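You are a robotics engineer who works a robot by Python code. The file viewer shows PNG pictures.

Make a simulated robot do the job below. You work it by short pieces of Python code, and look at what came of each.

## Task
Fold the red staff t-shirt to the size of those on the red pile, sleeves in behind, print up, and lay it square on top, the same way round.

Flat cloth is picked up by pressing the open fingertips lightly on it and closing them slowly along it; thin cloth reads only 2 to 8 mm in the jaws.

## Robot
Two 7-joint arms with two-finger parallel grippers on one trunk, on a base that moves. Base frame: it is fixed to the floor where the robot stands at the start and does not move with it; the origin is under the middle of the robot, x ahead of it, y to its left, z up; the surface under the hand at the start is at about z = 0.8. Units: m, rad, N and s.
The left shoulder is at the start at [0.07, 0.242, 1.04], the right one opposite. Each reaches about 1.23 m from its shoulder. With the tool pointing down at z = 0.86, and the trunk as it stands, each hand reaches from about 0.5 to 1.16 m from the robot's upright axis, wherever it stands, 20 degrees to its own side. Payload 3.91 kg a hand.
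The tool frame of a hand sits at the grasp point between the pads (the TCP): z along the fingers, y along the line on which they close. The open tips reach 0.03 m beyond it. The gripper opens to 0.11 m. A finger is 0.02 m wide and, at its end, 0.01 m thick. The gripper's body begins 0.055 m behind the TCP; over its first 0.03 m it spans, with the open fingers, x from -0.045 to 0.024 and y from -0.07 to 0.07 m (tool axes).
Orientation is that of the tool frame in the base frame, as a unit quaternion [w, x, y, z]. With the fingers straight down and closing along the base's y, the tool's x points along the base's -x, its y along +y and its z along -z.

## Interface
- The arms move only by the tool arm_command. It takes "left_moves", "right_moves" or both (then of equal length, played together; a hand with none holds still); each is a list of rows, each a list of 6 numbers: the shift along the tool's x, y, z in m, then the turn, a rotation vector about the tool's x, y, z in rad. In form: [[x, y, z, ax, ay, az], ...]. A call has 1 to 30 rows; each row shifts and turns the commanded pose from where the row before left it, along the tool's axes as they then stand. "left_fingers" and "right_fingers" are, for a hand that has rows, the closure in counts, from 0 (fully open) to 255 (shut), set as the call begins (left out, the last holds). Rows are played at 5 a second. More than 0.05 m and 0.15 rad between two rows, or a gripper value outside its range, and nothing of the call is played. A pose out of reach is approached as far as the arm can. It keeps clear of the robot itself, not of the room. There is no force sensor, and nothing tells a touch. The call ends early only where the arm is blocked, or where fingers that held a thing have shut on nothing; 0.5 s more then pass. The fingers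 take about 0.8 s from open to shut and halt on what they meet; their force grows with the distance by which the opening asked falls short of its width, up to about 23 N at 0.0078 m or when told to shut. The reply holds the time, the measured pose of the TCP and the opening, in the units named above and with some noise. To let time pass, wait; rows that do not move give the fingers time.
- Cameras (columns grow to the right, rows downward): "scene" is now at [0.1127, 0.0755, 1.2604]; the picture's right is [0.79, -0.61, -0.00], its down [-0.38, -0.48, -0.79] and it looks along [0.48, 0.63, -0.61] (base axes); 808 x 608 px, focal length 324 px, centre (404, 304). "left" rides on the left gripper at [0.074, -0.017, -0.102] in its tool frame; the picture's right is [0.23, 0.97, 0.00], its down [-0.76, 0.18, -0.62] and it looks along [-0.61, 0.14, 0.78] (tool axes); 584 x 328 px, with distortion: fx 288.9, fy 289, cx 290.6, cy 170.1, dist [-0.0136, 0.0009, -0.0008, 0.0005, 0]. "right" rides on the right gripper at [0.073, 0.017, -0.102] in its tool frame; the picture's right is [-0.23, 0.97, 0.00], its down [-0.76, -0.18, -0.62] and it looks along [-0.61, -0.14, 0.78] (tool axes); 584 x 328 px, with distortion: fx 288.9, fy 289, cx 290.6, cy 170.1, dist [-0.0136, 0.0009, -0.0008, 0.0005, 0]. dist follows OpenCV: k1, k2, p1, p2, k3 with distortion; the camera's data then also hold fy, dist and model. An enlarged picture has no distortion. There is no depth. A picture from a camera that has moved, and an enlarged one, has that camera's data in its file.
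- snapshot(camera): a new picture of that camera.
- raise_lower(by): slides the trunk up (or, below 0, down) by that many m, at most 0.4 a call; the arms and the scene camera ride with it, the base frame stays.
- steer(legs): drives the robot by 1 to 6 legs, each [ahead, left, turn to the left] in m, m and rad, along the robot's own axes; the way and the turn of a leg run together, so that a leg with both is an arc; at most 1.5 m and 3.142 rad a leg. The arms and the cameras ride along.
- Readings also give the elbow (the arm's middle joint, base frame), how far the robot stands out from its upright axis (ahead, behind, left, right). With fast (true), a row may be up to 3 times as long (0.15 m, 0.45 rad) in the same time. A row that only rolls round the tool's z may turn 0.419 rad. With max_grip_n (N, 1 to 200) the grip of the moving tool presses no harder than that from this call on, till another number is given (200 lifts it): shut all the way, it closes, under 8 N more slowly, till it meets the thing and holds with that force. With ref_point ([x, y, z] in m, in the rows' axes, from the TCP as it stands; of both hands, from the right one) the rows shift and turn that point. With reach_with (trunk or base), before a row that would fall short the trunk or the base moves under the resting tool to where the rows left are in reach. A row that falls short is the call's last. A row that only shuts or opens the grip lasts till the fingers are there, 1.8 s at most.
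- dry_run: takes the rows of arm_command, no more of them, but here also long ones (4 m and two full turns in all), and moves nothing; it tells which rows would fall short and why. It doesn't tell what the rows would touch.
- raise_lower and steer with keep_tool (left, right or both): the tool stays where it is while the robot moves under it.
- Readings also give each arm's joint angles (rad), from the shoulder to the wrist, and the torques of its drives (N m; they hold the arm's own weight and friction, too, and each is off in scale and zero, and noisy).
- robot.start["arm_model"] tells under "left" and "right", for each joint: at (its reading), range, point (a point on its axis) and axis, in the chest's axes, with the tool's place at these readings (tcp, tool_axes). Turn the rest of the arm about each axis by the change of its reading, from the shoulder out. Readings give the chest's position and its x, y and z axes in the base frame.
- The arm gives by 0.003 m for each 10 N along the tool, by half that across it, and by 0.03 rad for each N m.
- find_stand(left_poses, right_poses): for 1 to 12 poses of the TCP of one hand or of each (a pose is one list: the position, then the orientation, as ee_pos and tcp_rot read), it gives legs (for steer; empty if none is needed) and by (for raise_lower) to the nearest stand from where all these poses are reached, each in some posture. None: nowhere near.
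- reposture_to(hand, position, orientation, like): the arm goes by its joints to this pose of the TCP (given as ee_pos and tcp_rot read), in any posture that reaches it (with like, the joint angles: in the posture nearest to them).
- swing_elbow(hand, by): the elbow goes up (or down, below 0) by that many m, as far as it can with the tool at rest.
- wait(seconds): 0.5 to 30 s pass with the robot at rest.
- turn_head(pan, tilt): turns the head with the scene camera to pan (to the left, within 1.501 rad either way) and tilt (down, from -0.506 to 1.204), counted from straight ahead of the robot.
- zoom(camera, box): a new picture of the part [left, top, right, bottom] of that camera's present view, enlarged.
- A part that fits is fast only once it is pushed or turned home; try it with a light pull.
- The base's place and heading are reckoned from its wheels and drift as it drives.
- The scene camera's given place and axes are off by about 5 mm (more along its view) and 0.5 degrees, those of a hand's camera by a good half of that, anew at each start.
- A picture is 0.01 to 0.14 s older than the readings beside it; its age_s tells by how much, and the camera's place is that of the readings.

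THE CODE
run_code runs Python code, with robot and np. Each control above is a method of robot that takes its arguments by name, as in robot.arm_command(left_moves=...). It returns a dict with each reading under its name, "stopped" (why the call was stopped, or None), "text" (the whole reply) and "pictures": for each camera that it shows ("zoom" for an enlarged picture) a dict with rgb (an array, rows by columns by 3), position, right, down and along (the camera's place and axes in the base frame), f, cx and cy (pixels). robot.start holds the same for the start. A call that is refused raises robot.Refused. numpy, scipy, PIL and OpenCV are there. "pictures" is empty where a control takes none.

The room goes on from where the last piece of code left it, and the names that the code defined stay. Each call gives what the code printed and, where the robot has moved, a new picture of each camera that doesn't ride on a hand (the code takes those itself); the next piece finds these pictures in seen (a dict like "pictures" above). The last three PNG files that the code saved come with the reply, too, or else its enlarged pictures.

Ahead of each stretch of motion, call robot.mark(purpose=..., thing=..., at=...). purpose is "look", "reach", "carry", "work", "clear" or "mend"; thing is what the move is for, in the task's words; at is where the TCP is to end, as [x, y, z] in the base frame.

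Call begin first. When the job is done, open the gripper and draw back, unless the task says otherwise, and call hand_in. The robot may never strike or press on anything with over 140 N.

Request:
begin()

```text
The code runs in /workdir/runs/start0.
time_s: 0.0
left_ee_pos: [0.442, 0.6035, 1.1147]
left_tcp_rot: [-0.001, 0.0, 1.0, -0.001]
left_width: 0.11
left_joint angles: [0.613, 2.098, -0.358, 2.114, 2.094, -1.604, 0.302]
left_joint torques: [8.33, 30.76, 13.31, -7.96, 0.16, -0.03, 0.02]
left_elbow: [-0.051, 0.717, 1.273]
right_ee_pos: [0.6385, 0.0624, 1.1319]
right_tcp_rot: [-0.001, 0.0, 1.0, -0.001]
right_width: 0.11
right_joint angles: [1.981, 0.415, -1.497, 1.82, -1.148, 1.7, -1.695]
right_joint torques: [44.65, -3.47, 20.05, -4.97, 0.2, -0.34, -0.13]
right_elbow: [0.536, -0.427, 1.246]
trunk travel left (down, up): [-0.485, 0.455]
robot x, y, heading: [-0.0001, 0.0006, 0.007]
stands out: [0.69, 0.27, 0.81, 0.5]
chest position: [0.0066, 0.0038, 1.0394]
chest axes: [[1.0, -0.0002, -0.0064], [0.0002, 1.0, -0.0037], [0.0064, 0.0037, 1.0]]
head pan, tilt: [0.913, 0.651]
at 0 s; pictures: scene
```

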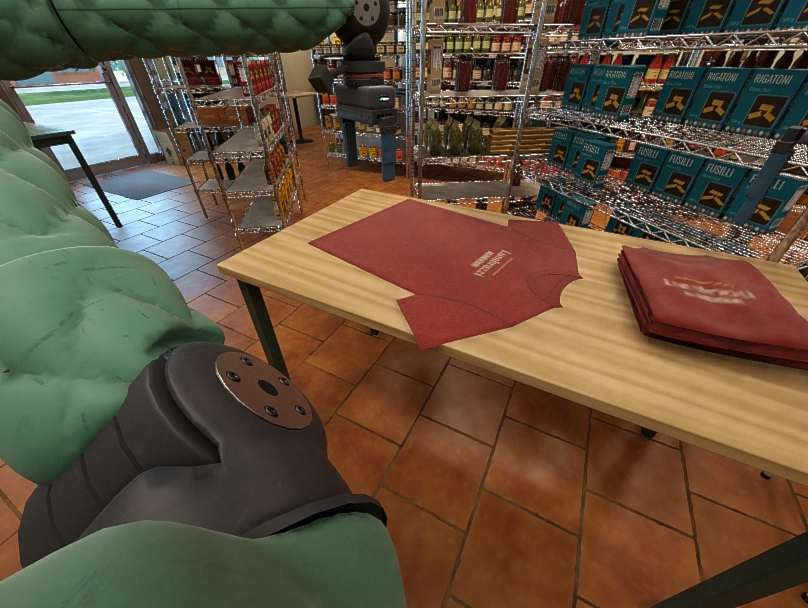

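```python
import pprint
print({k:(v if k not in('pictures','text') else None) for k,v in robot.start.items()})
p=robot.start['pictures']['scene']
print({k:v for k,v in p.items() if k!='rgb'})
from PIL import Image
for c in ['left','right']:
    r=robot.snapshot(camera=c)
    pp=r['pictures'][c]
    print({k:v for k,v in pp.items() if k!='rgb'})
    Image.fromarray(pp['rgb']).save(c+'.png')
r=robot.zoom(camera='scene',box=[280,160,620,390])
Image.fromarray(r['pictures']['zoom']['rgb']).save('z.png')
print({k:v for k,v in r['pictures']['zoom'].items() if k!='rgb'},r['pictures']['zoom']['rgb'].shape)
```

```text
{'stopped': None, 'text': None, 'time_s': 0.0, 'left_ee_pos': [0.442, 0.6035, 1.1147], 'left_tcp_rot': [-0.001, 0.0, 1.0, -0.001], 'left_width': 0.11, 'left_joint angles': [0.613, 2.098, -0.358, 2.114, 2.094, -1.604, 0.302], 'left_joint torques': [8.33, 30.76, 13.31, -7.96, 0.16, -0.03, 0.02], 'left_elbow': [-0.051, 0.717, 1.273], 'right_ee_pos': [0.6385, 0.0624, 1.1319], 'right_tcp_rot': [-0.001, 0.0, 1.0, -0.001], 'right_width': 0.11, 'right_joint angles': [1.981, 0.415, -1.497, 1.82, -1.148, 1.7, -1.695], 'right_joint torques': [44.65, -3.47, 20.05, -4.97, 0.2, -0.34, -0.13], 'right_elbow': [0.536, -0.427, 1.246], 'trunk travel left (down, up)': [-0.485, 0.455], 'robot x, y, heading': [-0.0001, 0.0006, 0.007], 'stands out': [0.69, 0.27, 0.81, 0.5], 'chest position': [0.0066, 0.0038, 1.0394], 'chest axes': [[1.0, -0.0002, -0.0064], [0.0002, 1.0, -0.0037], [0.0064, 0.0037, 1.0]], 'head pan, tilt': [0.913, 0.651], 'pictures': None, 'arm_model': {'left': {'at': [0.61261, 2.09736, -0.35709, 2.11429, 2.09509, -1.60343, 0.30159], 'range': [[-1.15192, 2.96706], [-0.40143, 2.56563], [-2.56563, 2.56563], [0.03491, 2.51327], [-2.86234, 2.86234], [-2.00713, 2.00713], [-3.00197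, 3.00197]], 'point': [[0.0634, 0.1521, 0.0017], [0.0634, 0.2387, 0.002], [0.0161, 0.3787, 0.0689], [-0.0595, 0.7119, 0.2362], [0.1016, 0.6952, 0.2617], [0.4255, 0.5945, 0.2758], [0.4261, 0.5948, 0.2209]], 'axis': [[0.0, -1.0, -0.0037], [0.8145, -0.0021, 0.5802], [0.2916, -0.863, -0.4125], [0.1852, 0.4741, -0.8608], [-0.954, 0.2968, -0.0418], [-0.2967, -0.9549, -0.0081], [-0.0112, -0.005, 0.9999]], 'slides': [False, False, False, False, False, False, False], 'tcp': [0.4276, 0.5954, 0.0859], 'tool_axes': [[-0.9999, -0.0002, -0.0112], [-0.0002, 1.0, 0.005], [0.0112, 0.005, -0.9999]]}, 'right': {'at': [1.98147, 0.41574, -1.49679, 1.82038, -1.14808, 1.69925, -1.69471], 'range': [[-1.15192, 2.96706], [-0.40143, 2.56563], [-2.56563, 2.56563], [0.03491, 2.51327], [-2.86234, 2.86234], [-2.00713, 2.00713], [-3.00197, 3.00197]], 'point': [[0.0634, -0.1597, 0.0005], [0.0634, -0.2463, 0.0002], [0.1991, -0.312, 0.0601], [0.5283, -0.4316, 0.2085], [0.5808, -0.2808, 0.2456], [0.622, 0.053, 0.2917], [0.6226, 0.0534, 0.2367]], 'axis': [[0.0, -1.0, -0.0037], [0.4051, 0.0034, -0.9143], [0.8364, -0.4052, 0.3691], [-0.4313, -0.0709, 0.8994], [0.1212, 0.9833, 0.1357], [-0.9923, 0.1237, -0.0099], [0.0108, 0.0063, -0.9999]], 'slides': [False, False, False, False, False, False, False], 'tcp': [0.624, 0.0542, 0.1017], 'tool_axes': [[-0.9999, 0.0001, -0.0108], [0.0001, 1.0, 0.0063], [0.0108, 0.0063, -0.9999]]}}}
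{'position': array([0.1127, 0.0755, 1.2604]), 'right': array([ 0.7914, -0.6113, -0.0028]), 'down': array([-0.3758, -0.483 , -0.7909]), 'along': array([ 0.4821,  0.627 , -0.612 ]), 'f': 323.6, 'cx': 404.0, 'cy': 304.0, 'age_s': 0.037}
{'position': array([0.3677, 0.5868, 1.2163]), 'right': array([-0.2263,  0.974 , -0.0021]), 'down': array([0.7618, 0.1783, 0.6228]), 'along': array([ 0.6071,  0.1394, -0.7823]), 'f': 288.9, 'cx': 290.6, 'cy': 170.1, 'fy': 289.0, 'dist': array([-0.0136,  0.0009, -0.0008,  0.0005,  0.    ]), 'model': 'radial', 'age_s': 0.031}
{'position': array([0.5646, 0.0802, 1.2336]), 'right': array([ 2.283e-01,  9.736e-01, -9.000e-04]), 'down': array([ 0.7617, -0.1781,  0.6229]), 'along': array([ 0.6063, -0.143 , -0.7823]), 'f': 288.9, 'cx': 290.6, 'cy': 170.1, 'fy': 289.0, 'dist': array([-0.0136,  0.0009, -0.0008,  0.0005,  0.    ]), 'model': 'radial', 'age_s': 0.024}
{'position': array([0.1127, 0.0755, 1.2604]), 'right': array([ 0.7914, -0.6113, -0.0028]), 'down': array([-0.3758, -0.483 , -0.7909]), 'along': array([ 0.4821,  0.627 , -0.612 ]), 'f': 769.0, 'cx': 294.7, 'cy': 372.9, 'age_s': 0.037} (608, 808, 3)
at 0 s; pictures: left.png, right.png, z.png
```

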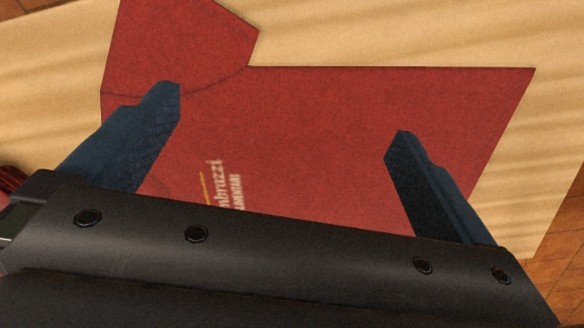

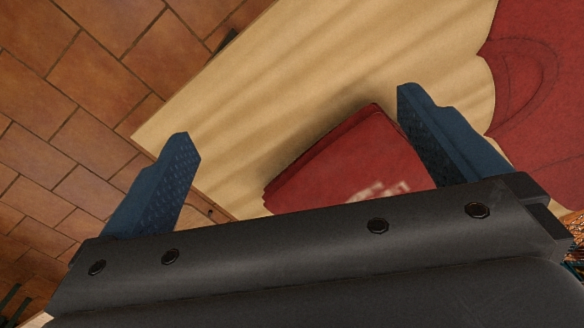

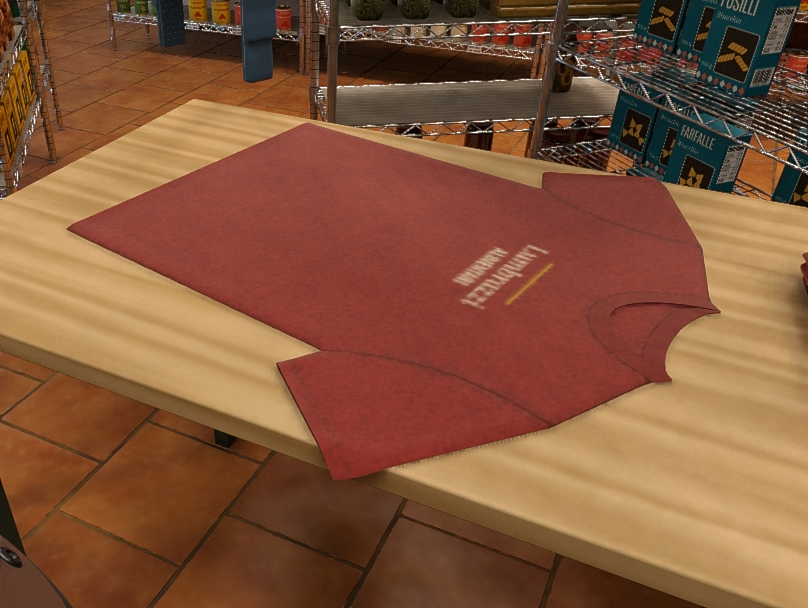

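```python
S0=robot.start['pictures']['scene']
Z0=r['pictures']['zoom']
HL0=robot.snapshot(camera='left')['pictures']['left']
HR0=robot.snapshot(camera='right')['pictures']['right']
robot.mark(purpose='look',thing='red pile',at=[0.6385,0.0624,1.1319])
r=robot.turn_head(pan=0.3,tilt=0.7)
print(r['text'])
S1=robot.snapshot(camera='scene')['pictures']['scene']
print({k:v for k,v in S1.items() if k!='rgb'})
```

```text
time_s: 1.4
left_ee_pos: [0.4421, 0.6031, 1.1149]
left_tcp_rot: [-0.002, 0.0, 1.0, -0.002]
left_width: 0.11
left_joint angles: [0.611, 2.098, -0.356, 2.114, 2.096, -1.604, 0.302]
left_joint torques: [8.64, 31.25, 13.36, -7.92, 0.14, -0.07, 0.08]
left_elbow: [-0.051, 0.717, 1.273]
right_ee_pos: [0.6385, 0.062, 1.1315]
right_tcp_rot: [-0.002, 0.0, 1.0, -0.001]
right_width: 0.11
right_joint angles: [1.981, 0.415, -1.497, 1.82, -1.148, 1.7, -1.695]
right_joint torques: [43.7, -3.09, 19.56, -4.9, 0.1, -0.4, -0.13]
right_elbow: [0.536, -0.427, 1.246]
trunk travel left (down, up): [-0.485, 0.455]
robot x, y, heading: [-0.0001, 0.0006, 0.007]
stands out: [0.69, 0.27, 0.81, 0.5]
chest position: [0.0066, 0.0038, 1.0394]
chest axes: [[1.0, -0.0002, -0.0064], [0.0002, 1.0, -0.0036], [0.0064, 0.0036, 1.0]]
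head pan, tilt: [0.302, 0.7]
{'position': array([0.1417, 0.0306, 1.2561]), 'right': array([ 0.2966, -0.955 ,  0.0016]), 'down': array([-0.6202, -0.1939, -0.7601]), 'along': array([ 0.7262,  0.2245, -0.6498]), 'f': 323.6, 'cx': 404.0, 'cy': 304.0, 'age_s': 0.043}
at 1 s; pictures: scene
```

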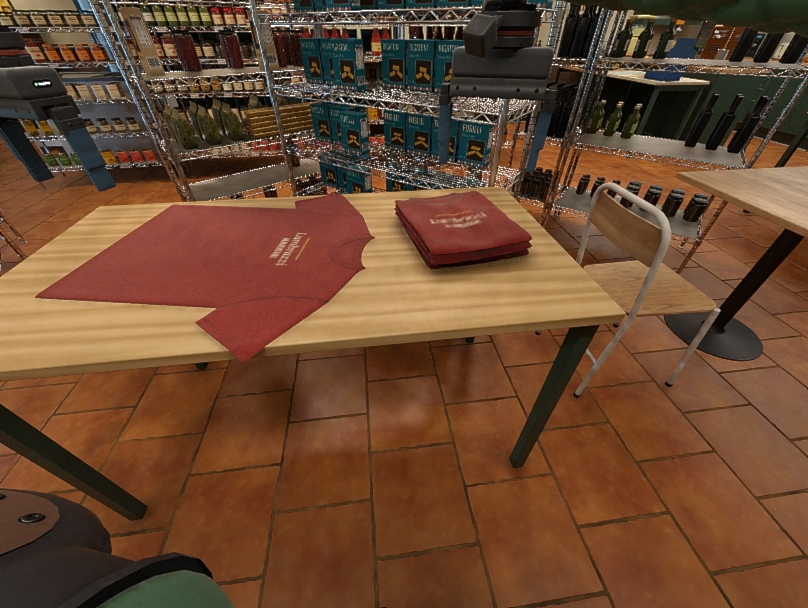

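```python
def zm(box,name,cam='scene'):
    p=robot.zoom(camera=cam,box=box)['pictures']['zoom']
    Image.fromarray(p['rgb']).save(name+'.png')
    return p
Z1=zm([380,160,550,288],'z1')
Z2=zm([170,170,410,370],'z2')
def ray(p,u,v):
    x=(u-p['cx'])/p['f']; y=(v-p['cy'])/p.get('fy',p['f'])
    if 'dist' in p and p['dist'] is not None:
        import cv2
        K=np.array([[p['f'],0,p['cx']],[0,p['fy'],p['cy']],[0,0,1]])
        x,y=cv2.undistortPoints(np.array([[[u,v]]],float),K,np.array(p['dist']))[0,0]
    d=np.array(p['along'])+x*np.array(p['right'])+y*np.array(p['down'])
    return np.array(p['position']),d/np.linalg.norm(d)
def bp(p,u,v,z=0.8):
    o,d=ray(p,u,v); return o+d*(z-o[2])/d[2]
def tri(obs):
    A=np.zeros((3,3));b=np.zeros(3)
    for p,u,v in obs:
        o,d=ray(p,u,v);M=np.eye(3)-np.outer(d,d);A+=M;b+=M@o
    X=np.linalg.solve(A,b)
    return X,[np.linalg.norm(np.cross(X-ray(*o)[0],ray(*o)[1])) for o in obs]
def proj(p,X):
    X=np.atleast_2d(X)-np.array(p['position'])
    x=X@np.array(p['right']);y=X@np.array(p['down']);z=X@np.array(p['along'])
    x=x/z;y=y/z
    if 'dist' in p and p['dist'] is not None:
        k1,k2,p1,p2,k3=p['dist'];r2=x*x+y*y;s=1+k1*r2+k2*r2*r2
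        x,y=x*s+2*p1*x*y+p2*(r2+2*x*x),y*s+p1*(r2+2*y*y)+2*p2*x*y
    return np.stack([x*p['f']+p['cx'],y*p.get('fy',p['f'])+p['cy']],-1),z
print(tri([(S0,309,243),(S1,35,297)]))
print(tri([(S0,409,199),(S1,172,205),(HL0,0,0)][:2]))
print(tri([(S0,309,243),(HL0,536,68)]))
print(tri([(S1,35,297),(HL0,536,68)]))
print(tri([(S1,196,322),(HL0,260,31),(S0,397,300)]))
print(tri([(S1,220,308),(HL0,248,66),(S0,415,294)]))
```

```text
(array([0.40105515, 0.88238544, 0.84523493]), [np.float64(0.00028171872386665713), np.float64(0.00028171872386670597)])
(array([0.81529556, 0.95821789, 0.85527871]), [np.float64(7.405012183307436e-05), np.float64(7.405012183336941e-05)])
(array([0.42623194, 0.95623591, 0.80750641]), [np.float64(0.0010772631031683432), np.float64(0.0010772631031682666)])
(array([0.42424658, 0.95519637, 0.810054  ]), [np.float64(0.000873355120081924), np.float64(0.0008733551200819055)])
(array([0.46822882, 0.56745209, 0.80437198]), [np.float64(0.0017862557506917252), np.float64(0.00031532709391450504), np.float64(0.002021474103383736)])
(array([0.51890559, 0.55834106, 0.80208638]), [np.float64(0.001726460064226652), np.float64(0.0006581621637488725), np.float64(0.001328309146918709)])
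at 1 s; pictures: z1.png, z2.png
```

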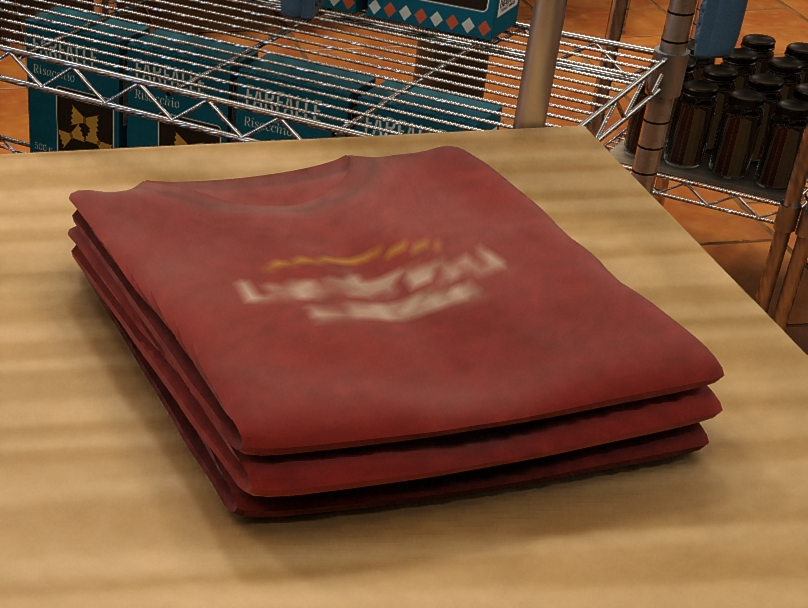

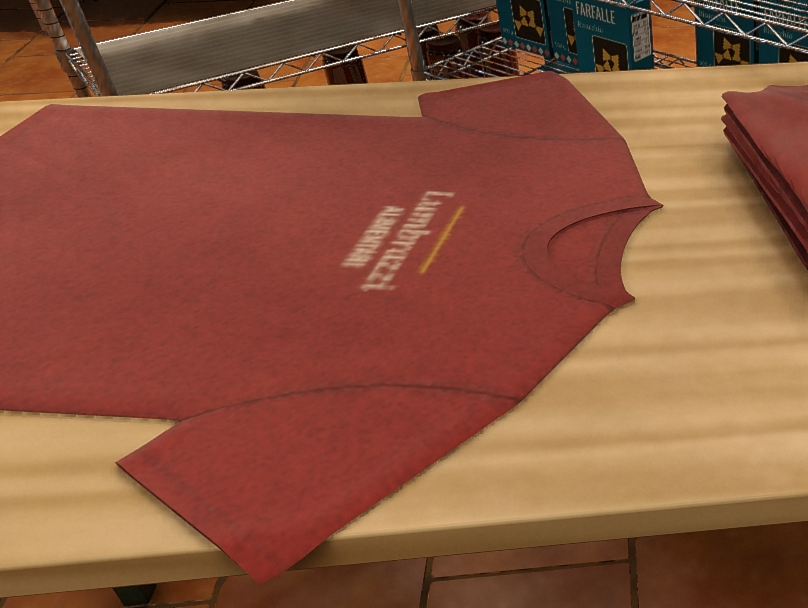

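```python
import cv2
def ortho(p,z=0.803,xr=(0.2,1.3),yr=(-0.4,1.3),res=0.0015,grid=True,name=None):
    xs=np.arange(xr[1],xr[0],-res); ys=np.arange(yr[1],yr[0],-res)
    X,Y=np.meshgrid(xs,ys,indexing='ij')
    uv,d=proj(p,np.stack([X.ravel(),Y.ravel(),np.full(X.size,z)],-1))
    uv[d<=0]=-1
    im=cv2.remap(np.ascontiguousarray(p['rgb']),uv[:,0].reshape(X.shape).astype('f4'),uv[:,1].reshape(X.shape).astype('f4'),cv2.INTER_CUBIC)
    if grid:
        ov=im.copy()
        for x in np.arange(np.ceil(xr[0]*10)/10,xr[1],0.1):
            r_=int(round((xr[1]-x)/res)); cv2.line(ov,(0,r_),(im.shape[1],r_),(0,255,255),1); cv2.putText(im,'%.1f'%x,(2,r_-2),0,0.4,(255,255,255),1)
        for y in np.arange(np.ceil(yr[0]*10)/10,yr[1],0.1):
            c=int(round((yr[1]-y)/res)); cv2.line(ov,(c,0),(c,im.shape[0]),(0,255,255),1); cv2.putText(im,'%.1f'%y,(c+2,12),0,0.4,(255,255,255),1)
        im=cv2.addWeighted(im,0.7,ov,0.3,0)
    if name: Image.fromarray(im).save(name+'.png')
    return im
ortho(S1,name='o1');ortho(S0,name='o0');ortho(HL0,name='o2');
```

```text
at 1 s; pictures: o1.png, o0.png, o2.png
```

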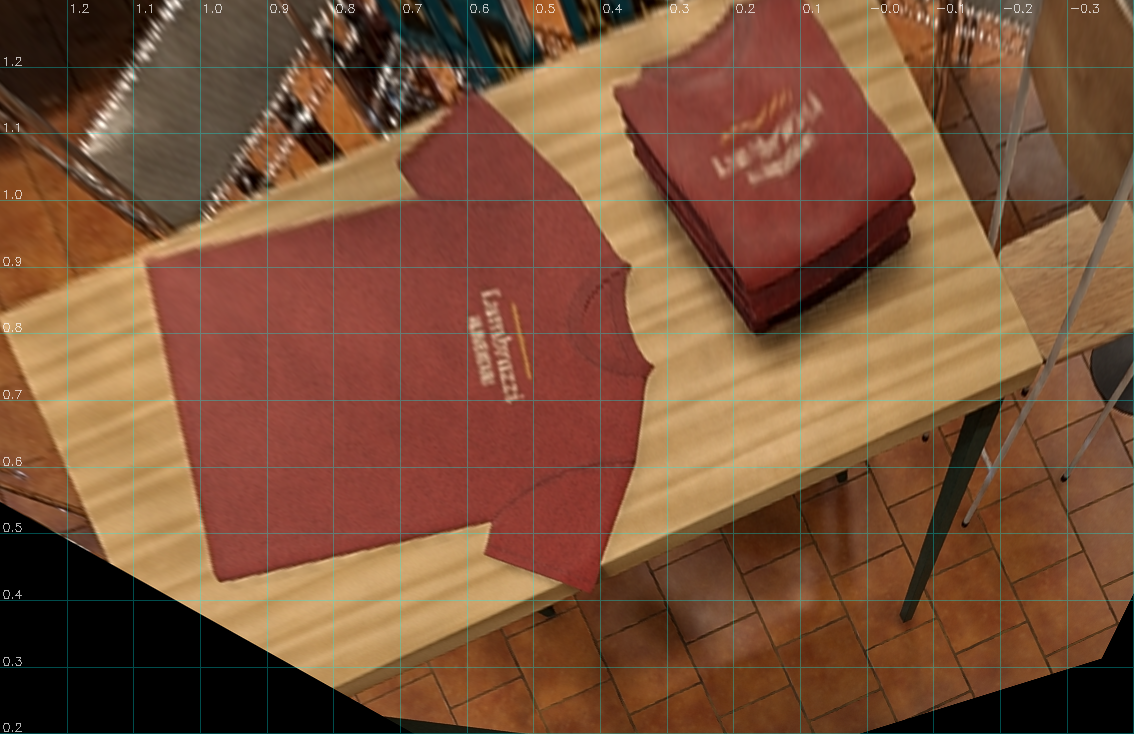

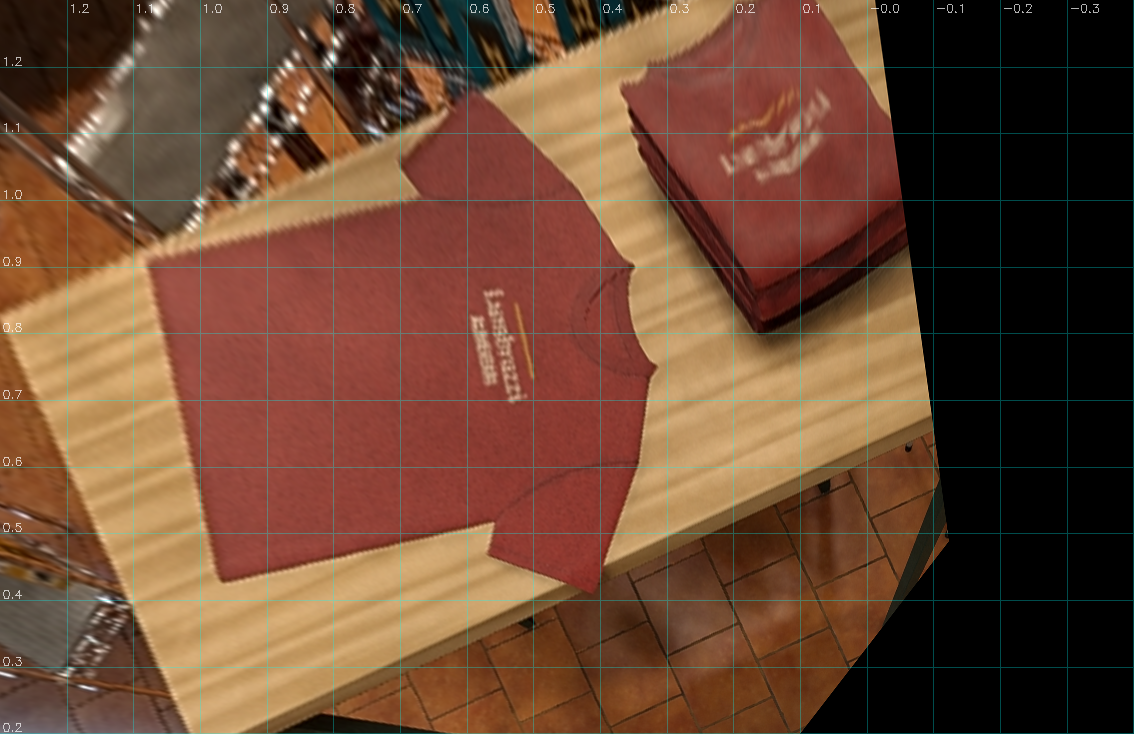

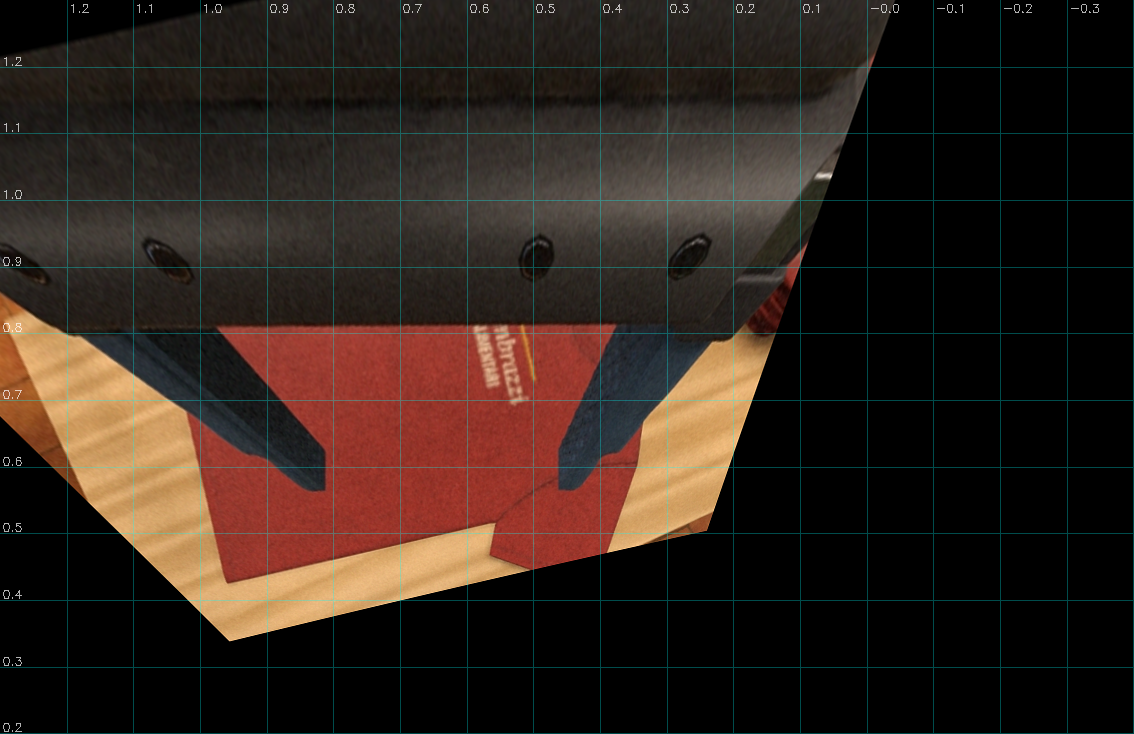

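```python
Z3=zm([185,290,285,365],'z3')
Z4=zm([310,215,400,283],'z4')
Z5=zm([420,20,560,120],'z5',cam='left')
```

```text
at 1 s; pictures: z3.png, z4.png, z5.png
```

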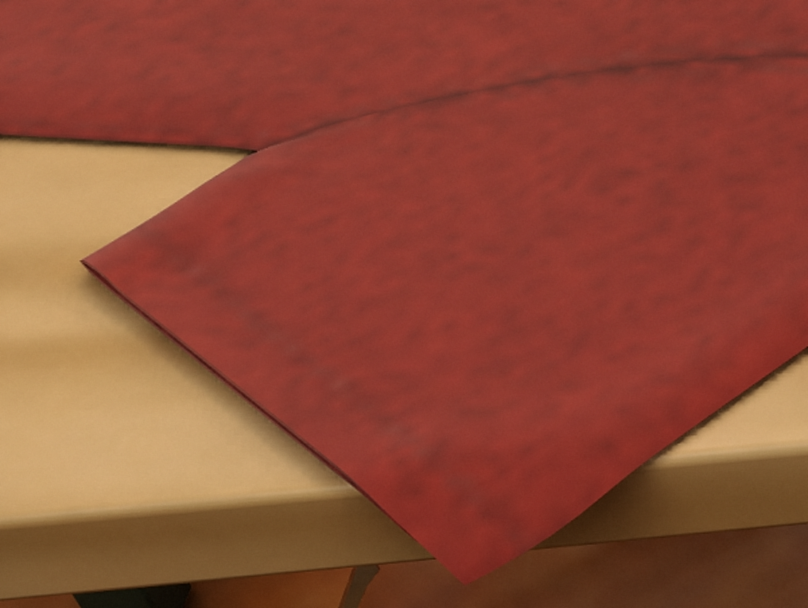

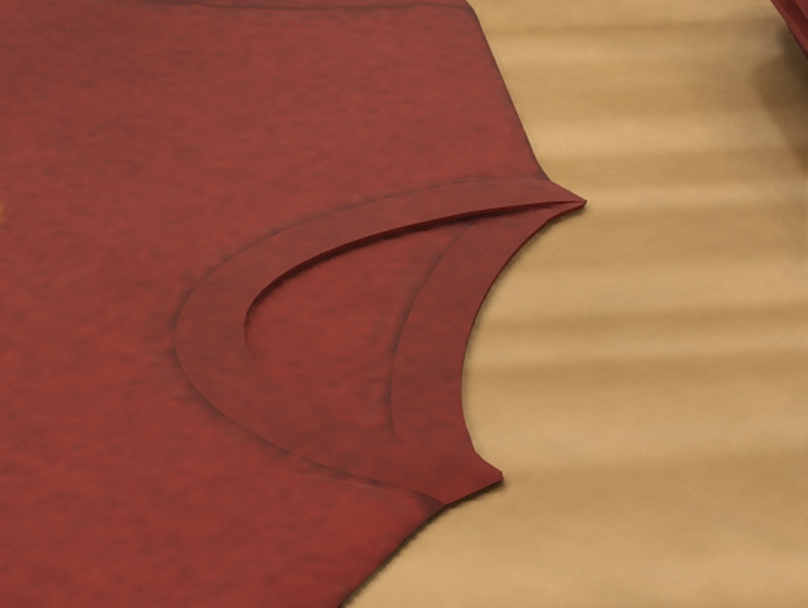

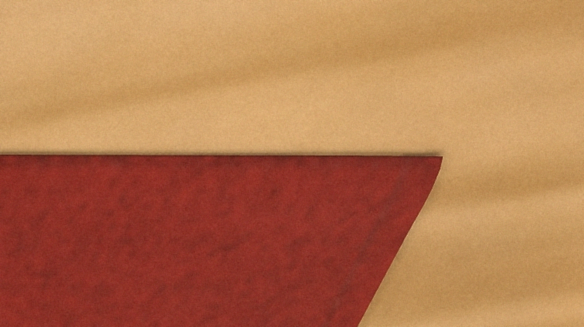

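```python
Z6=zm([250,80,450,220],'z6',cam='right')
for n,(u,v) in dict(nl=(240,517),nr=(708,447),fl=(73,258)).items(): print(n,bp(Z1,u,v,0.808).round(3))
for z in (0.85,0.86,0.87):
    P=[bp(Z1,u,v,z) for u,v in [(245,450),(722,375),(452,147),(72,195)]]
    print(z,[p.round(3) for p in P],[round(np.linalg.norm(P[i]-P[(i+1)%4]),3) for i in range(4)])
print(tri([(Z1,245,450),(HR0,374,103)]),tri([(Z1,722,375),(HR0,265,190)]))
print(tri([(S1,627,315),(HR0,130,137)]))
for u,v in [(627,315),(503,187),(99,206),(0,373)]: print(bp(S1,u,v,0.8).round(3))
for u,v in [(217,265),(362,189)]: print(bp(S0,u,v,0.8).round(3))
ortho(Z1,z=0.86,xr=(0.7,1.3),yr=(-0.15,0.45),res=0.0008,name='o1');
```

```text
nl [0.788 0.163 0.808]
nr [ 0.93  -0.066  0.808]
fl [1.05  0.341 0.808]
0.85 [array([0.785, 0.162, 0.85 ]), array([ 0.934, -0.063,  0.85 ]), array([1.208, 0.118, 0.85 ]), array([1.053, 0.342, 0.85 ])] [np.float64(0.27), np.float64(0.328), np.float64(0.272), np.float64(0.322)]
0.86 [array([0.769, 0.159, 0.86 ]), array([ 0.914, -0.06 ,  0.86 ]), array([1.182, 0.116, 0.86 ]), array([1.03 , 0.334, 0.86 ])] [np.float64(0.263), np.float64(0.32), np.float64(0.266), np.float64(0.314)]
0.87 [array([0.753, 0.156, 0.87 ]), array([ 0.895, -0.058,  0.87 ]), array([1.156, 0.113, 0.87 ]), array([1.008, 0.326, 0.87 ])] [np.float64(0.256), np.float64(0.312), np.float64(0.259), np.float64(0.306)]
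(array([0.76147509, 0.15443253, 0.86473052]), [np.float64(0.0027209370011416346), np.float64(0.0027209370011415227)]) (array([ 0.8791105 , -0.04746165,  0.87400407]), [np.float64(0.009710495568254105), np.float64(0.009710495568254112)])
(array([ 0.77012795, -0.27152407,  0.78794152]), [np.float64(0.0028845108255557443), np.float64(0.0028845108255556567)])
[ 0.757 -0.267  0.8  ]
[1.41  0.034 0.8  ]
[0.829 1.312 0.8  ]
[0.267 0.801 0.8  ]
[0.175 1.004 0.8  ]
[0.827 1.298 0.8  ]
at 1 s; pictures: z6.png, o1.png
```

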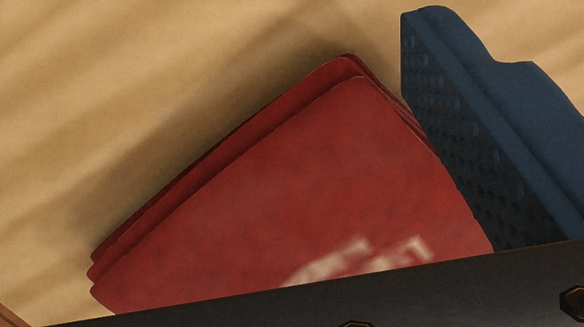

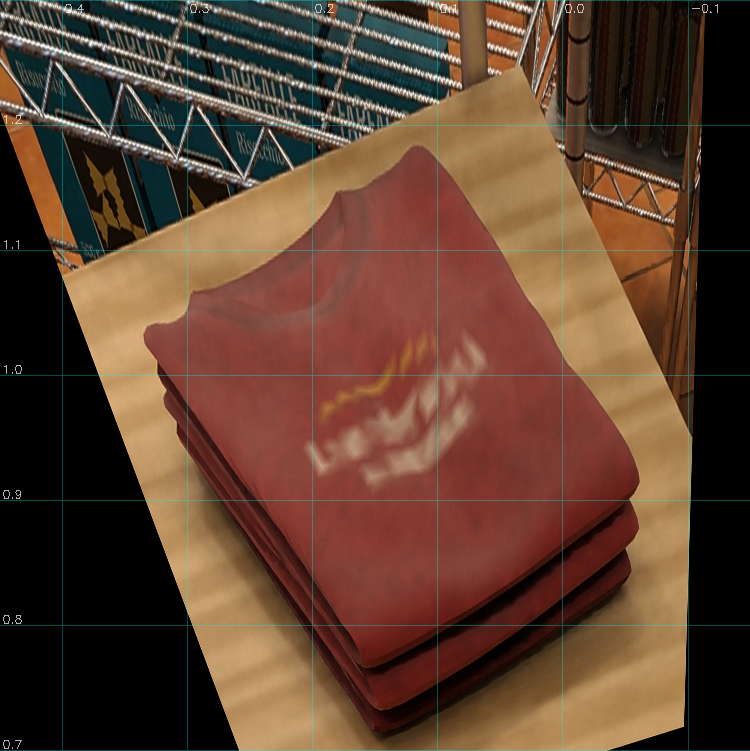

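```python
from scipy.spatial.transform import Rotation as Rot, Slerp
def leg_to(cur,goal):
    x,y,h=cur; th=goal[2]-h
    d=np.array([[np.cos(h),np.sin(h)],[-np.sin(h),np.cos(h)]])@(np.array(goal[:2])-[x,y])
    if abs(th)<1e-6: return [float(d[0]),float(d[1]),0.]
    V=np.array([[np.sin(th),-(1-np.cos(th))],[1-np.cos(th),np.sin(th)]])/th
    a=np.linalg.solve(V,d); return [float(a[0]),float(a[1]),float(th)]
print('shelf/chair feet',bp(S0,240,235,0).round(2),bp(S0,120,226,0).round(2),bp(S1,578,395,0).round(2),bp(S1,517,463,0).round(2),bp(S1,135,515,0).round(2))
leg=leg_to([0,0,0.007],[0.0,0.525,0.222]);print(leg)
robot.mark(purpose='reach',thing='red staff t-shirt',at=[0.61,0.72,1.13])
r=robot.steer(legs=[leg]);print(r['text'])
r=robot.turn_head(pan=-0.05,tilt=0.72)
S2=robot.snapshot(camera='scene')['pictures']['scene']
HL2=robot.snapshot(camera='left')['pictures']['left']
HR2=robot.snapshot(camera='right')['pictures']['right']
Image.fromarray(np.vstack([HL2['rgb'],HR2['rgb']])).save('h.png')
ortho(S2,name='o1');
```

```text
shelf/chair feet [0.57 3.04 0.  ] [-0.25  3.93  0.  ] [ 1.18 -0.47  0.  ] [ 0.79 -0.22  0.  ] [0.22 1.01 0.  ]
[0.060096920065570616, 0.5225682243501971, 0.215]
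time_s: 5.4
left_ee_pos: [0.2976, 1.2183, 1.1156]
left_tcp_rot: [-0.002, -0.111, 0.994, -0.001]
left_width: 0.11
left_joint angles: [0.611, 2.098, -0.354, 2.115, 2.098, -1.604, 0.304]
left_joint torques: [8.66, 30.64, 12.76, -8.14, 0.05, 0.06, 0.08]
left_elbow: [-0.209, 1.222, 1.274]
right_ee_pos: [0.6091, 0.7337, 1.1322]
right_tcp_rot: [-0.002, -0.111, 0.994, 0.0]
right_width: 0.11
right_joint angles: [1.981, 0.417, -1.496, 1.82, -1.147, 1.7, -1.696]
right_joint torques: [45.38, -5.2, 19.62, -4.27, 0.23, -0.41, -0.11]
right_elbow: [0.616, 0.235, 1.246]
trunk travel left (down, up): [-0.485, 0.455]
robot x, y, heading: [0.0019, 0.5351, 0.223]
stands out: [0.69, 0.27, 0.81, 0.5]
chest position: [0.0051, 0.5384, 1.0394]
chest axes: [[0.9754, 0.2201, -0.0065], [-0.2202, 0.9755, -0.0028], [0.0057, 0.0042, 1.0]]
head pan, tilt: [0.302, 0.7]
at 7 s; pictures: scene, h.png, o1.png
```

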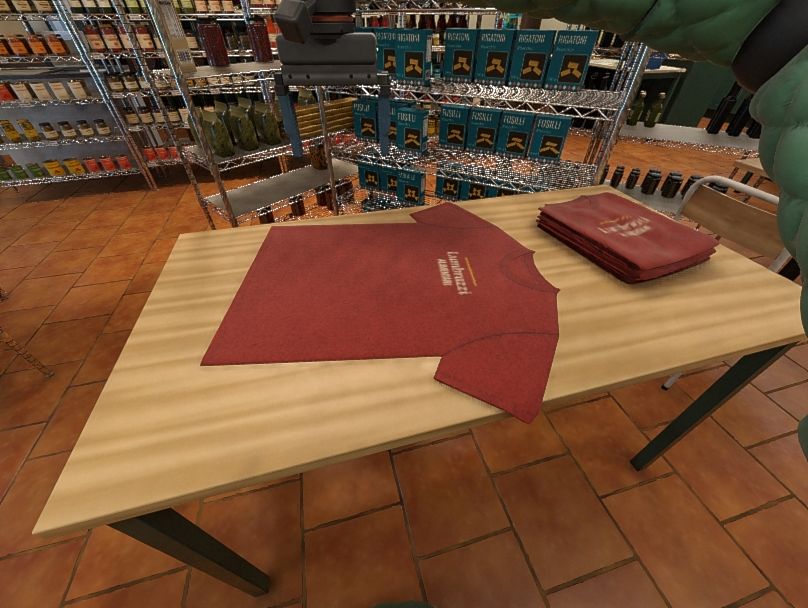

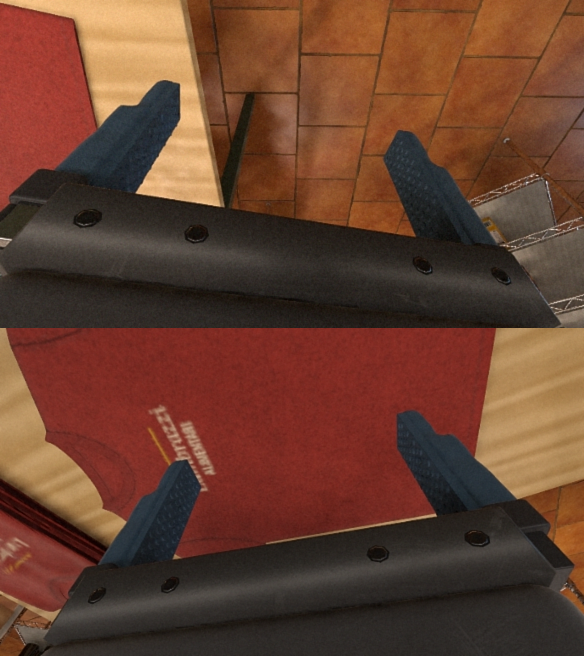

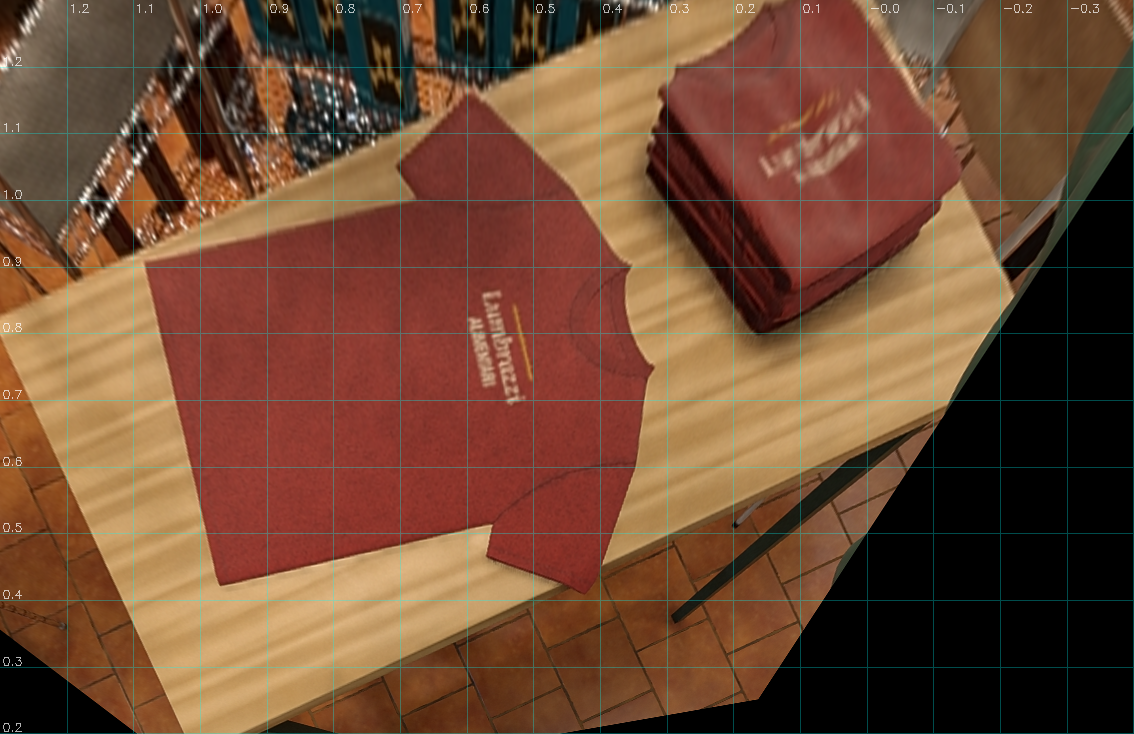

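```python
Z7=zm([400,180,600,330],'z7')
Z8=zm([520,170,730,300],'z8')
Z9=zm([180,200,420,380],'z9')
for n,obs in dict(collar_n=[(S2,559,291),(HR2,45,109),(Z4,503,477)],collar_f=[(S2,535,252),(HR2,104,182),(Z4,586,203)],
   hem_n=[(S2,201,365),(Z5,442,157),(S1,35,297)],hem_f=[(S2,271,226),(S1,172,205)],arm_n=[(S2,442,356),(HL0,248,66),(Z3,255,151)],
   tab_fl=[(S2,177,234),(S1,99,206),(S0,362,189)],tab_nl=[(S2,33,533),(S0,217,265)]).items():
    X,e=tri(obs);print(n,X.round(4),np.round(e,4))
```

```text
collar_n [0.7501 0.3194 0.798 ] [0.0006 0.0037 0.0039]
collar_f [0.909  0.3533 0.7965] [0.0026 0.0019 0.0013]
hem_n [0.4248 0.9652 0.8035] [0.0038 0.0041 0.0026]
hem_f [0.9088 1.0867 0.8003] [0.0005 0.0005]
arm_n [0.5157 0.5599 0.8039] [0.0011 0.0021 0.0011]
tab_fl [0.8569 1.3586 0.7795] [0.0028 0.0043 0.0049]
tab_nl [0.1731 1.0163 0.7939] [0.0031 0.0031]
at 7 s; pictures: z7.png, z8.png, z9.png
```

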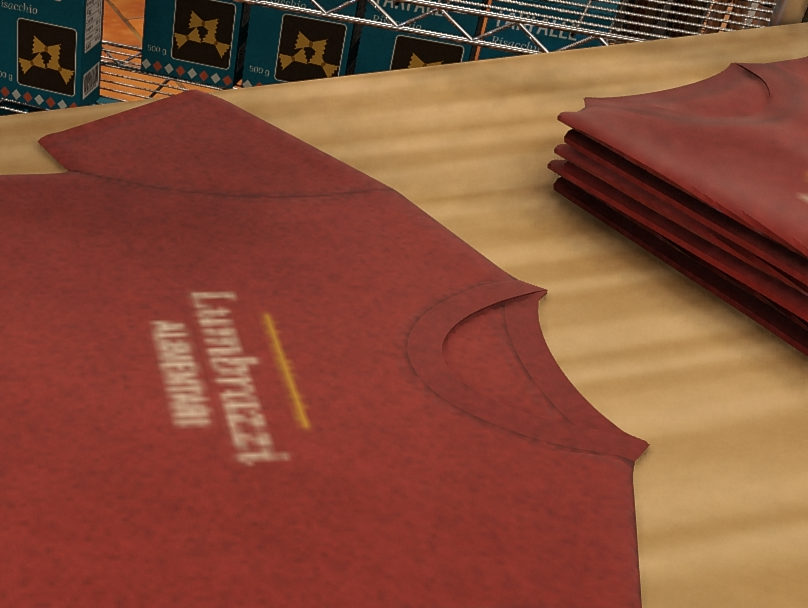

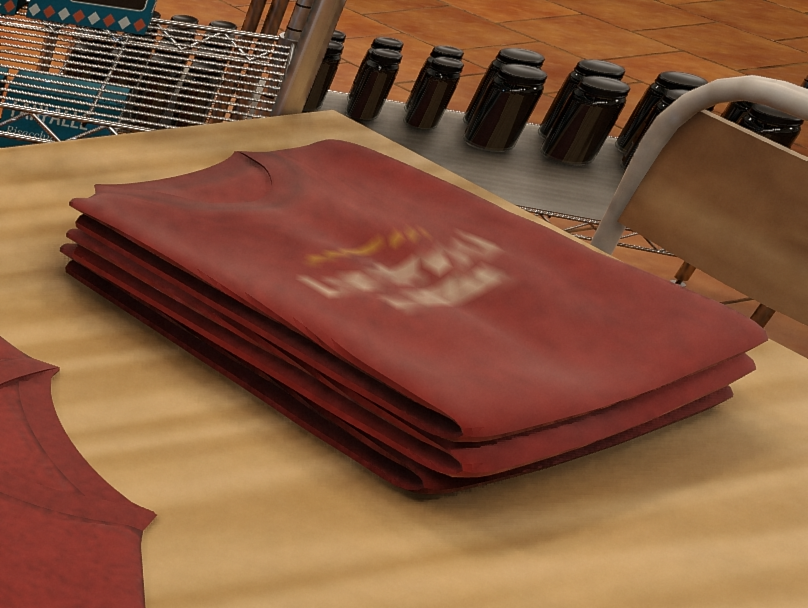

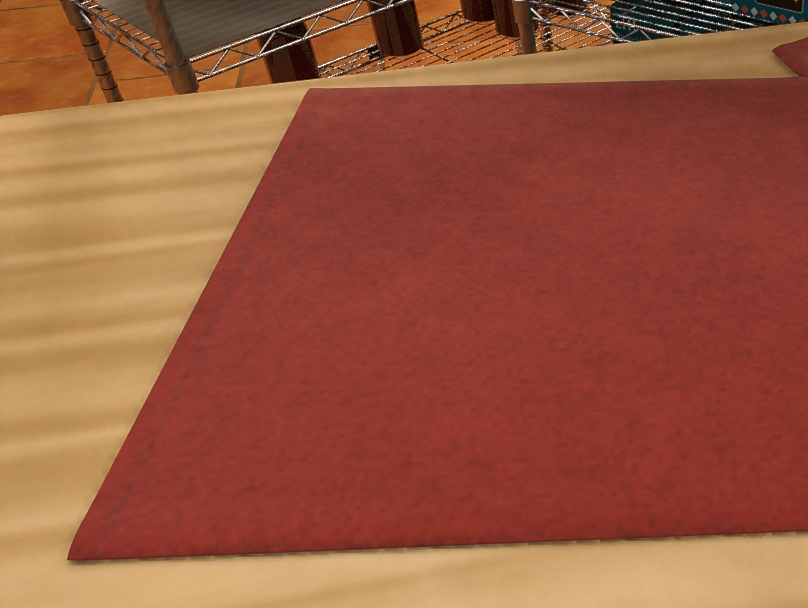

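```python
for n,obs in dict(nl=[(Z1,247,447),(Z8,468,437)],nr=[(Z1,722,375),(Z8,767,338)],fl=[(Z1,70,196),(Z8,69,203)],fr=[(Z1,447,146),(Z8,330,139)],cl=[(Z1,147,180),(Z8,96,184)],cr=[(Z1,349,155),(Z8,237,151)],
   nl_b=[(Z1,243,518),(Z8,422,498)],nr_b=[(Z1,708,444),(Z8,733,394)],fl_b=[(Z1,72,252),(Z8,66,268)]).items():
    X,e=tri(obs);print(n,X.round(4),np.round(e,4))
zt=0.801
pts=dict(cn=bp(Z7,650,445,zt),cf=bp(Z7,547,291,zt),hn=bp(Z9,68,559,zt),hf=bp(Z9,309,89,zt),an=bp(S2,442,356,zt),af=bp(Z7,68,173,zt),
 shf=bp(Z7,392,187,zt),shn=bp(S2,558.5,334,zt),sof=bp(Z7,196,90,zt),son=bp(S2,529,423,zt),sif=bp(Z7,39,141,zt),sin=bp(S2,434,379,zt),nbf=bp(Z7,519,282,zt),nbn=bp(Z7,634,461,zt))
C=(pts['cn']+pts['cf'])/2; H=(pts['hn']+pts['hf'])/2
A=(H-C)/np.linalg.norm(H-C); B=np.array([A[1],-A[0],0]); UP=np.array([0,0,1.])
print(C,A,B,np.arctan2(B[1],B[0]))
for k,v in pts.items(): print(k,v.round(3),round((v-C)@A,3),round((v-C)@B,3))
```

```text
nl [0.7842 0.1609 0.8522] [0.0002 0.0002]
nr [ 0.9321 -0.0626  0.851 ] [0.0001 0.0001]
fl [1.0465 0.3407 0.8523] [0.0004 0.0004]
fr [1.2009 0.1206 0.8534] [0.0004 0.0004]
cl [1.1135 0.3086 0.84  ] [0.0001 0.0001]
cr [1.1986 0.1866 0.8398] [0. 0.]
nl_b [0.7906 0.1619 0.8048] [0.0009 0.0009]
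nr_b [ 0.9298 -0.0653  0.8109] [0.0006 0.0006]
fl_b [1.0279 0.3346 0.817 ] [0.0053 0.0053]
[0.82620472 0.33384017 0.801     ] [-0.22595434  0.97413789  0.        ] [0.97413789 0.22595434 0.        ] 0.227922605555936
cn [0.75  0.316 0.801] -0.0 -0.078
cf [0.902 0.352 0.801] 0.0 0.078
hn [0.422 0.971 0.801] 0.712 -0.249
hf [0.908 1.084 0.801] 0.712 0.249
an [0.517 0.56  0.801] 0.291 -0.25
af [1.004 0.676 0.801] 0.293 0.251
shf [1.025 0.444 0.801] 0.062 0.218
shn [0.609 0.345 0.801] 0.06 -0.209
sof [1.162 0.594 0.801] 0.177 0.386
son [0.412 0.422 0.801] 0.179 -0.384
sif [1.051 0.704 0.801] 0.31 0.302
sin [0.465 0.57  0.801] 0.311 -0.298
nbf [0.91  0.368 0.801] 0.015 0.089
nbn [0.734 0.327 0.801] 0.014 -0.091
at 7 s; pictures: none, as the robot has not moved
```

```python
def q2R(q): return Rot.from_quat([q[1],q[2],q[3],q[0]])
def R2q(R): q=R.as_quat(); return [q[3],q[0],q[1],q[2]]
cmd={}
last=r
def sync(r,hands=('left','right')):
    for h in hands: cmd[h]=(np.array(r[h+'_ee_pos']),q2R(r[h+'_tcp_rot']))
sync(r)
def rows_from(start,poses):
    p,R=start; out=[]
    for p2,R2 in poses:
        out.append([float(v) for v in np.r_[R.inv().apply(p2-p),(R.inv()*R2).as_rotvec()]]); p,R=p2,R2
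    return out
def frame(x,z):
    z=np.array(z,float);z/=np.linalg.norm(z);x=np.array(x,float);x=x-z*(x@z);x/=np.linalg.norm(x)
    return Rot.from_matrix(np.stack([x,np.cross(z,x),z],1))
def tip_pose(tip,R): return (np.array(tip)-R.apply([0,0,0.03]),R)
def show(r):
    print('t',r['time_s'],'stopped',r['stopped'])
    for h in ('left','right'):
        p=np.array(r[h+'_ee_pos']);R=q2R(r[h+'_tcp_rot'])
        print(h,p,'tip',(p+R.apply([0,0,0.03])).round(4),'w',r[h+'_width'],'err mm',((p-cmd[h][0])*1000).round(1),'rot',(R*cmd[h][1].inv()).as_rotvec().round(3))
        print('   q',r[h+'_joint angles'],'tau',r[h+'_joint torques'],'elbow',r[h+'_elbow'])
def play(L=None,R=None,lf=None,rf=None,verbose=True,**kw):
    global last
    n=len(L if L is not None else R)
    for i in range(0,n,30):
        a=dict(kw)
        if L is not None:
            a['left_moves']=rows_from(cmd['left'],L[i:i+30])
            if lf is not None:a['left_fingers']=int(lf)
        if R is not None:
            a['right_moves']=rows_from(cmd['right'],R[i:i+30])
            if rf is not None:a['right_fingers']=int(rf)
        last=robot.arm_command(**a)
        if L is not None: cmd['left']=L[i:i+30][-1]
        if R is not None: cmd['right']=R[i:i+30][-1]
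        if last['stopped']: print('STOPPED',last['text']); break
    if verbose: show(last)
    return last
def dry(L=None,R=None):
    a={}
    if L is not None:a['left_moves']=rows_from(cmd['left'],L)
    if R is not None:a['right_moves']=rows_from(cmd['right'],R)
    print(robot.dry_run(**a)['text'])
def ease(n,k=0.25):
    u=np.linspace(0,1,1001); v=np.minimum(1,np.minimum(u,1-u)/k+0.15); s=np.r_[0,np.cumsum((v[1:]+v[:-1])/2)]; s/=s[-1]
    return np.interp(np.arange(1,n+1)/n,u,s)
def bez(P,u):
    P=[np.array(p,float) for p in P]
    while len(P)>1: P=[(1-u)*a+u*b for a,b in zip(P[:-1],P[1:])]
    return P[0]
def path(start,goal,n,via=(),rot_end=1.0):
    sl=Slerp([0,1],Rot.concatenate([start[1],goal[1]]))
    us=np.linspace(0,1,400);pp=np.array([bez([start[0],*via,goal[0]],u) for u in us]);s=np.r_[0,np.cumsum(np.linalg.norm(np.diff(pp,axis=0),axis=1))]+us*1e-9;s/=s[-1]
    return [(bez([start[0],*via,goal[0]],np.interp(e,s,us)),sl(min(1,e/rot_end))) for e in np.clip(ease(n),0,1)]
def maxstep(start,poses):
    a=np.array(rows_from(start,poses)); return np.linalg.norm(a[:,:3],axis=1).max().round(4),np.linalg.norm(a[:,3:],axis=1).max().round(3)
ZT=0.800
def W(s,t,h): 
    p=C+s*A+t*B; return np.array([p[0],p[1],ZT+h])
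def Rt(phi): return frame(A,-UP*np.cos(phi)+B*np.sin(phi))   # phi>0: fingers point away from the robot
sL,sR=0.687,0.066
key=[(0.139,0.05,0),(0.139,0,0),(-0.085,0.25,0),(0.03,0.12,-0.4),(0.175,0.015,-0.7),(0.22,0.07,-0.7),(-0.07,0.05,0),(-0.07,0,0),(0.15,0.25,0),(-0.11,0.015,0.7)]
dry([tip_pose(W(sL,t,h),Rt(f)) for t,h,f in key],[tip_pose(W(sR,t,h),Rt(f)) for t,h,f in key])
```

```text
left hand would fall short: row 6 (row 6: joint 3, 6 at its end (1 is at the shoulder); short by 0.041 m and 0.0 rad; another posture of the arm reaches the last pose; with reach_with the robot looks for a place from which the rows are in reach)
right hand would fall short: row 6 (row 6: joint 3, 6 at its end (1 is at the shoulder); short by 0.047 m and 0.0 rad; another posture of the arm reaches the last pose; with reach_with the robot looks for a place from which the rows are in reach)
at 7 s; pictures: scene
```

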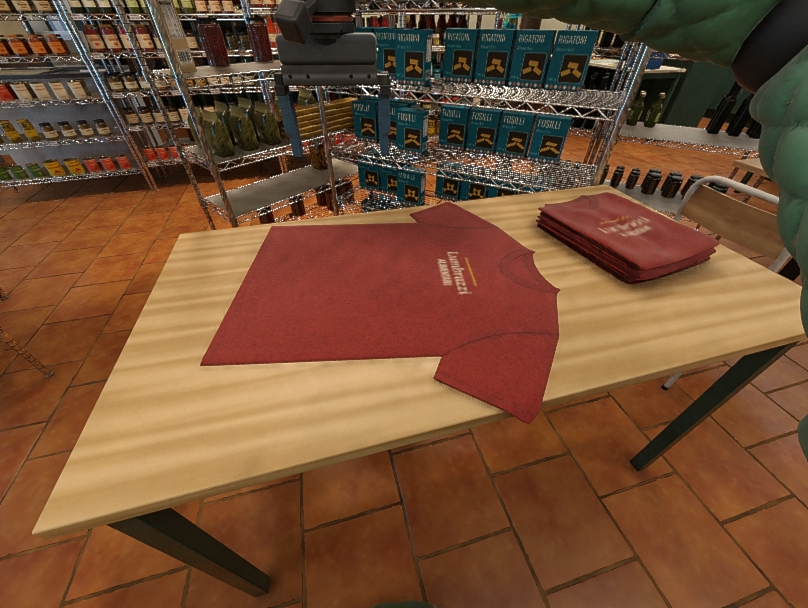

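```python
key=[(0.139,0.05,0),(0.139,0,0),(-0.085,0.25,0),(0.03,0.12,-0.3),(0.175,0.015,-0.5),(0.21,0.07,-0.4),(-0.07,0.15,0),(-0.07,0,0),(0.15,0.25,0),(-0.11,0.015,0.7),(-0.16,0.08,0.7)]
dry([tip_pose(W(sL,t,h),Rt(f)) for t,h,f in key],[tip_pose(W(sR,t,h),Rt(f)) for t,h,f in key])
gl=tip_pose(W(sL,0.139,0.045),Rt(0)); gr=tip_pose(W(sR,0.139,0.045),Rt(0))
PL=path(cmd['left'],gl,20,via=[gl[0]+[-0.03,0.01,0.15]],rot_end=0.9); PR=path(cmd['right'],gr,20,via=[gr[0]+[-0.03,0.02,0.15]],rot_end=0.9)
print(maxstep(cmd['left'],PL),maxstep(cmd['right'],PR)); dry(PL,PR)
```

```text
left hand would fall short: row 11 (row 11: joint 4 at its end (1 is at the shoulder); short by 0.006 m and 0.0 rad; the last pose is in reach with the trunk moved by -0.05 m; with reach_with the robot looks for a place from which the rows are in reach)
(np.float64(0.0375), np.float64(0.106)) (np.float64(0.0331), np.float64(0.106))
every row is in reach
at 7 s; pictures: scene
```

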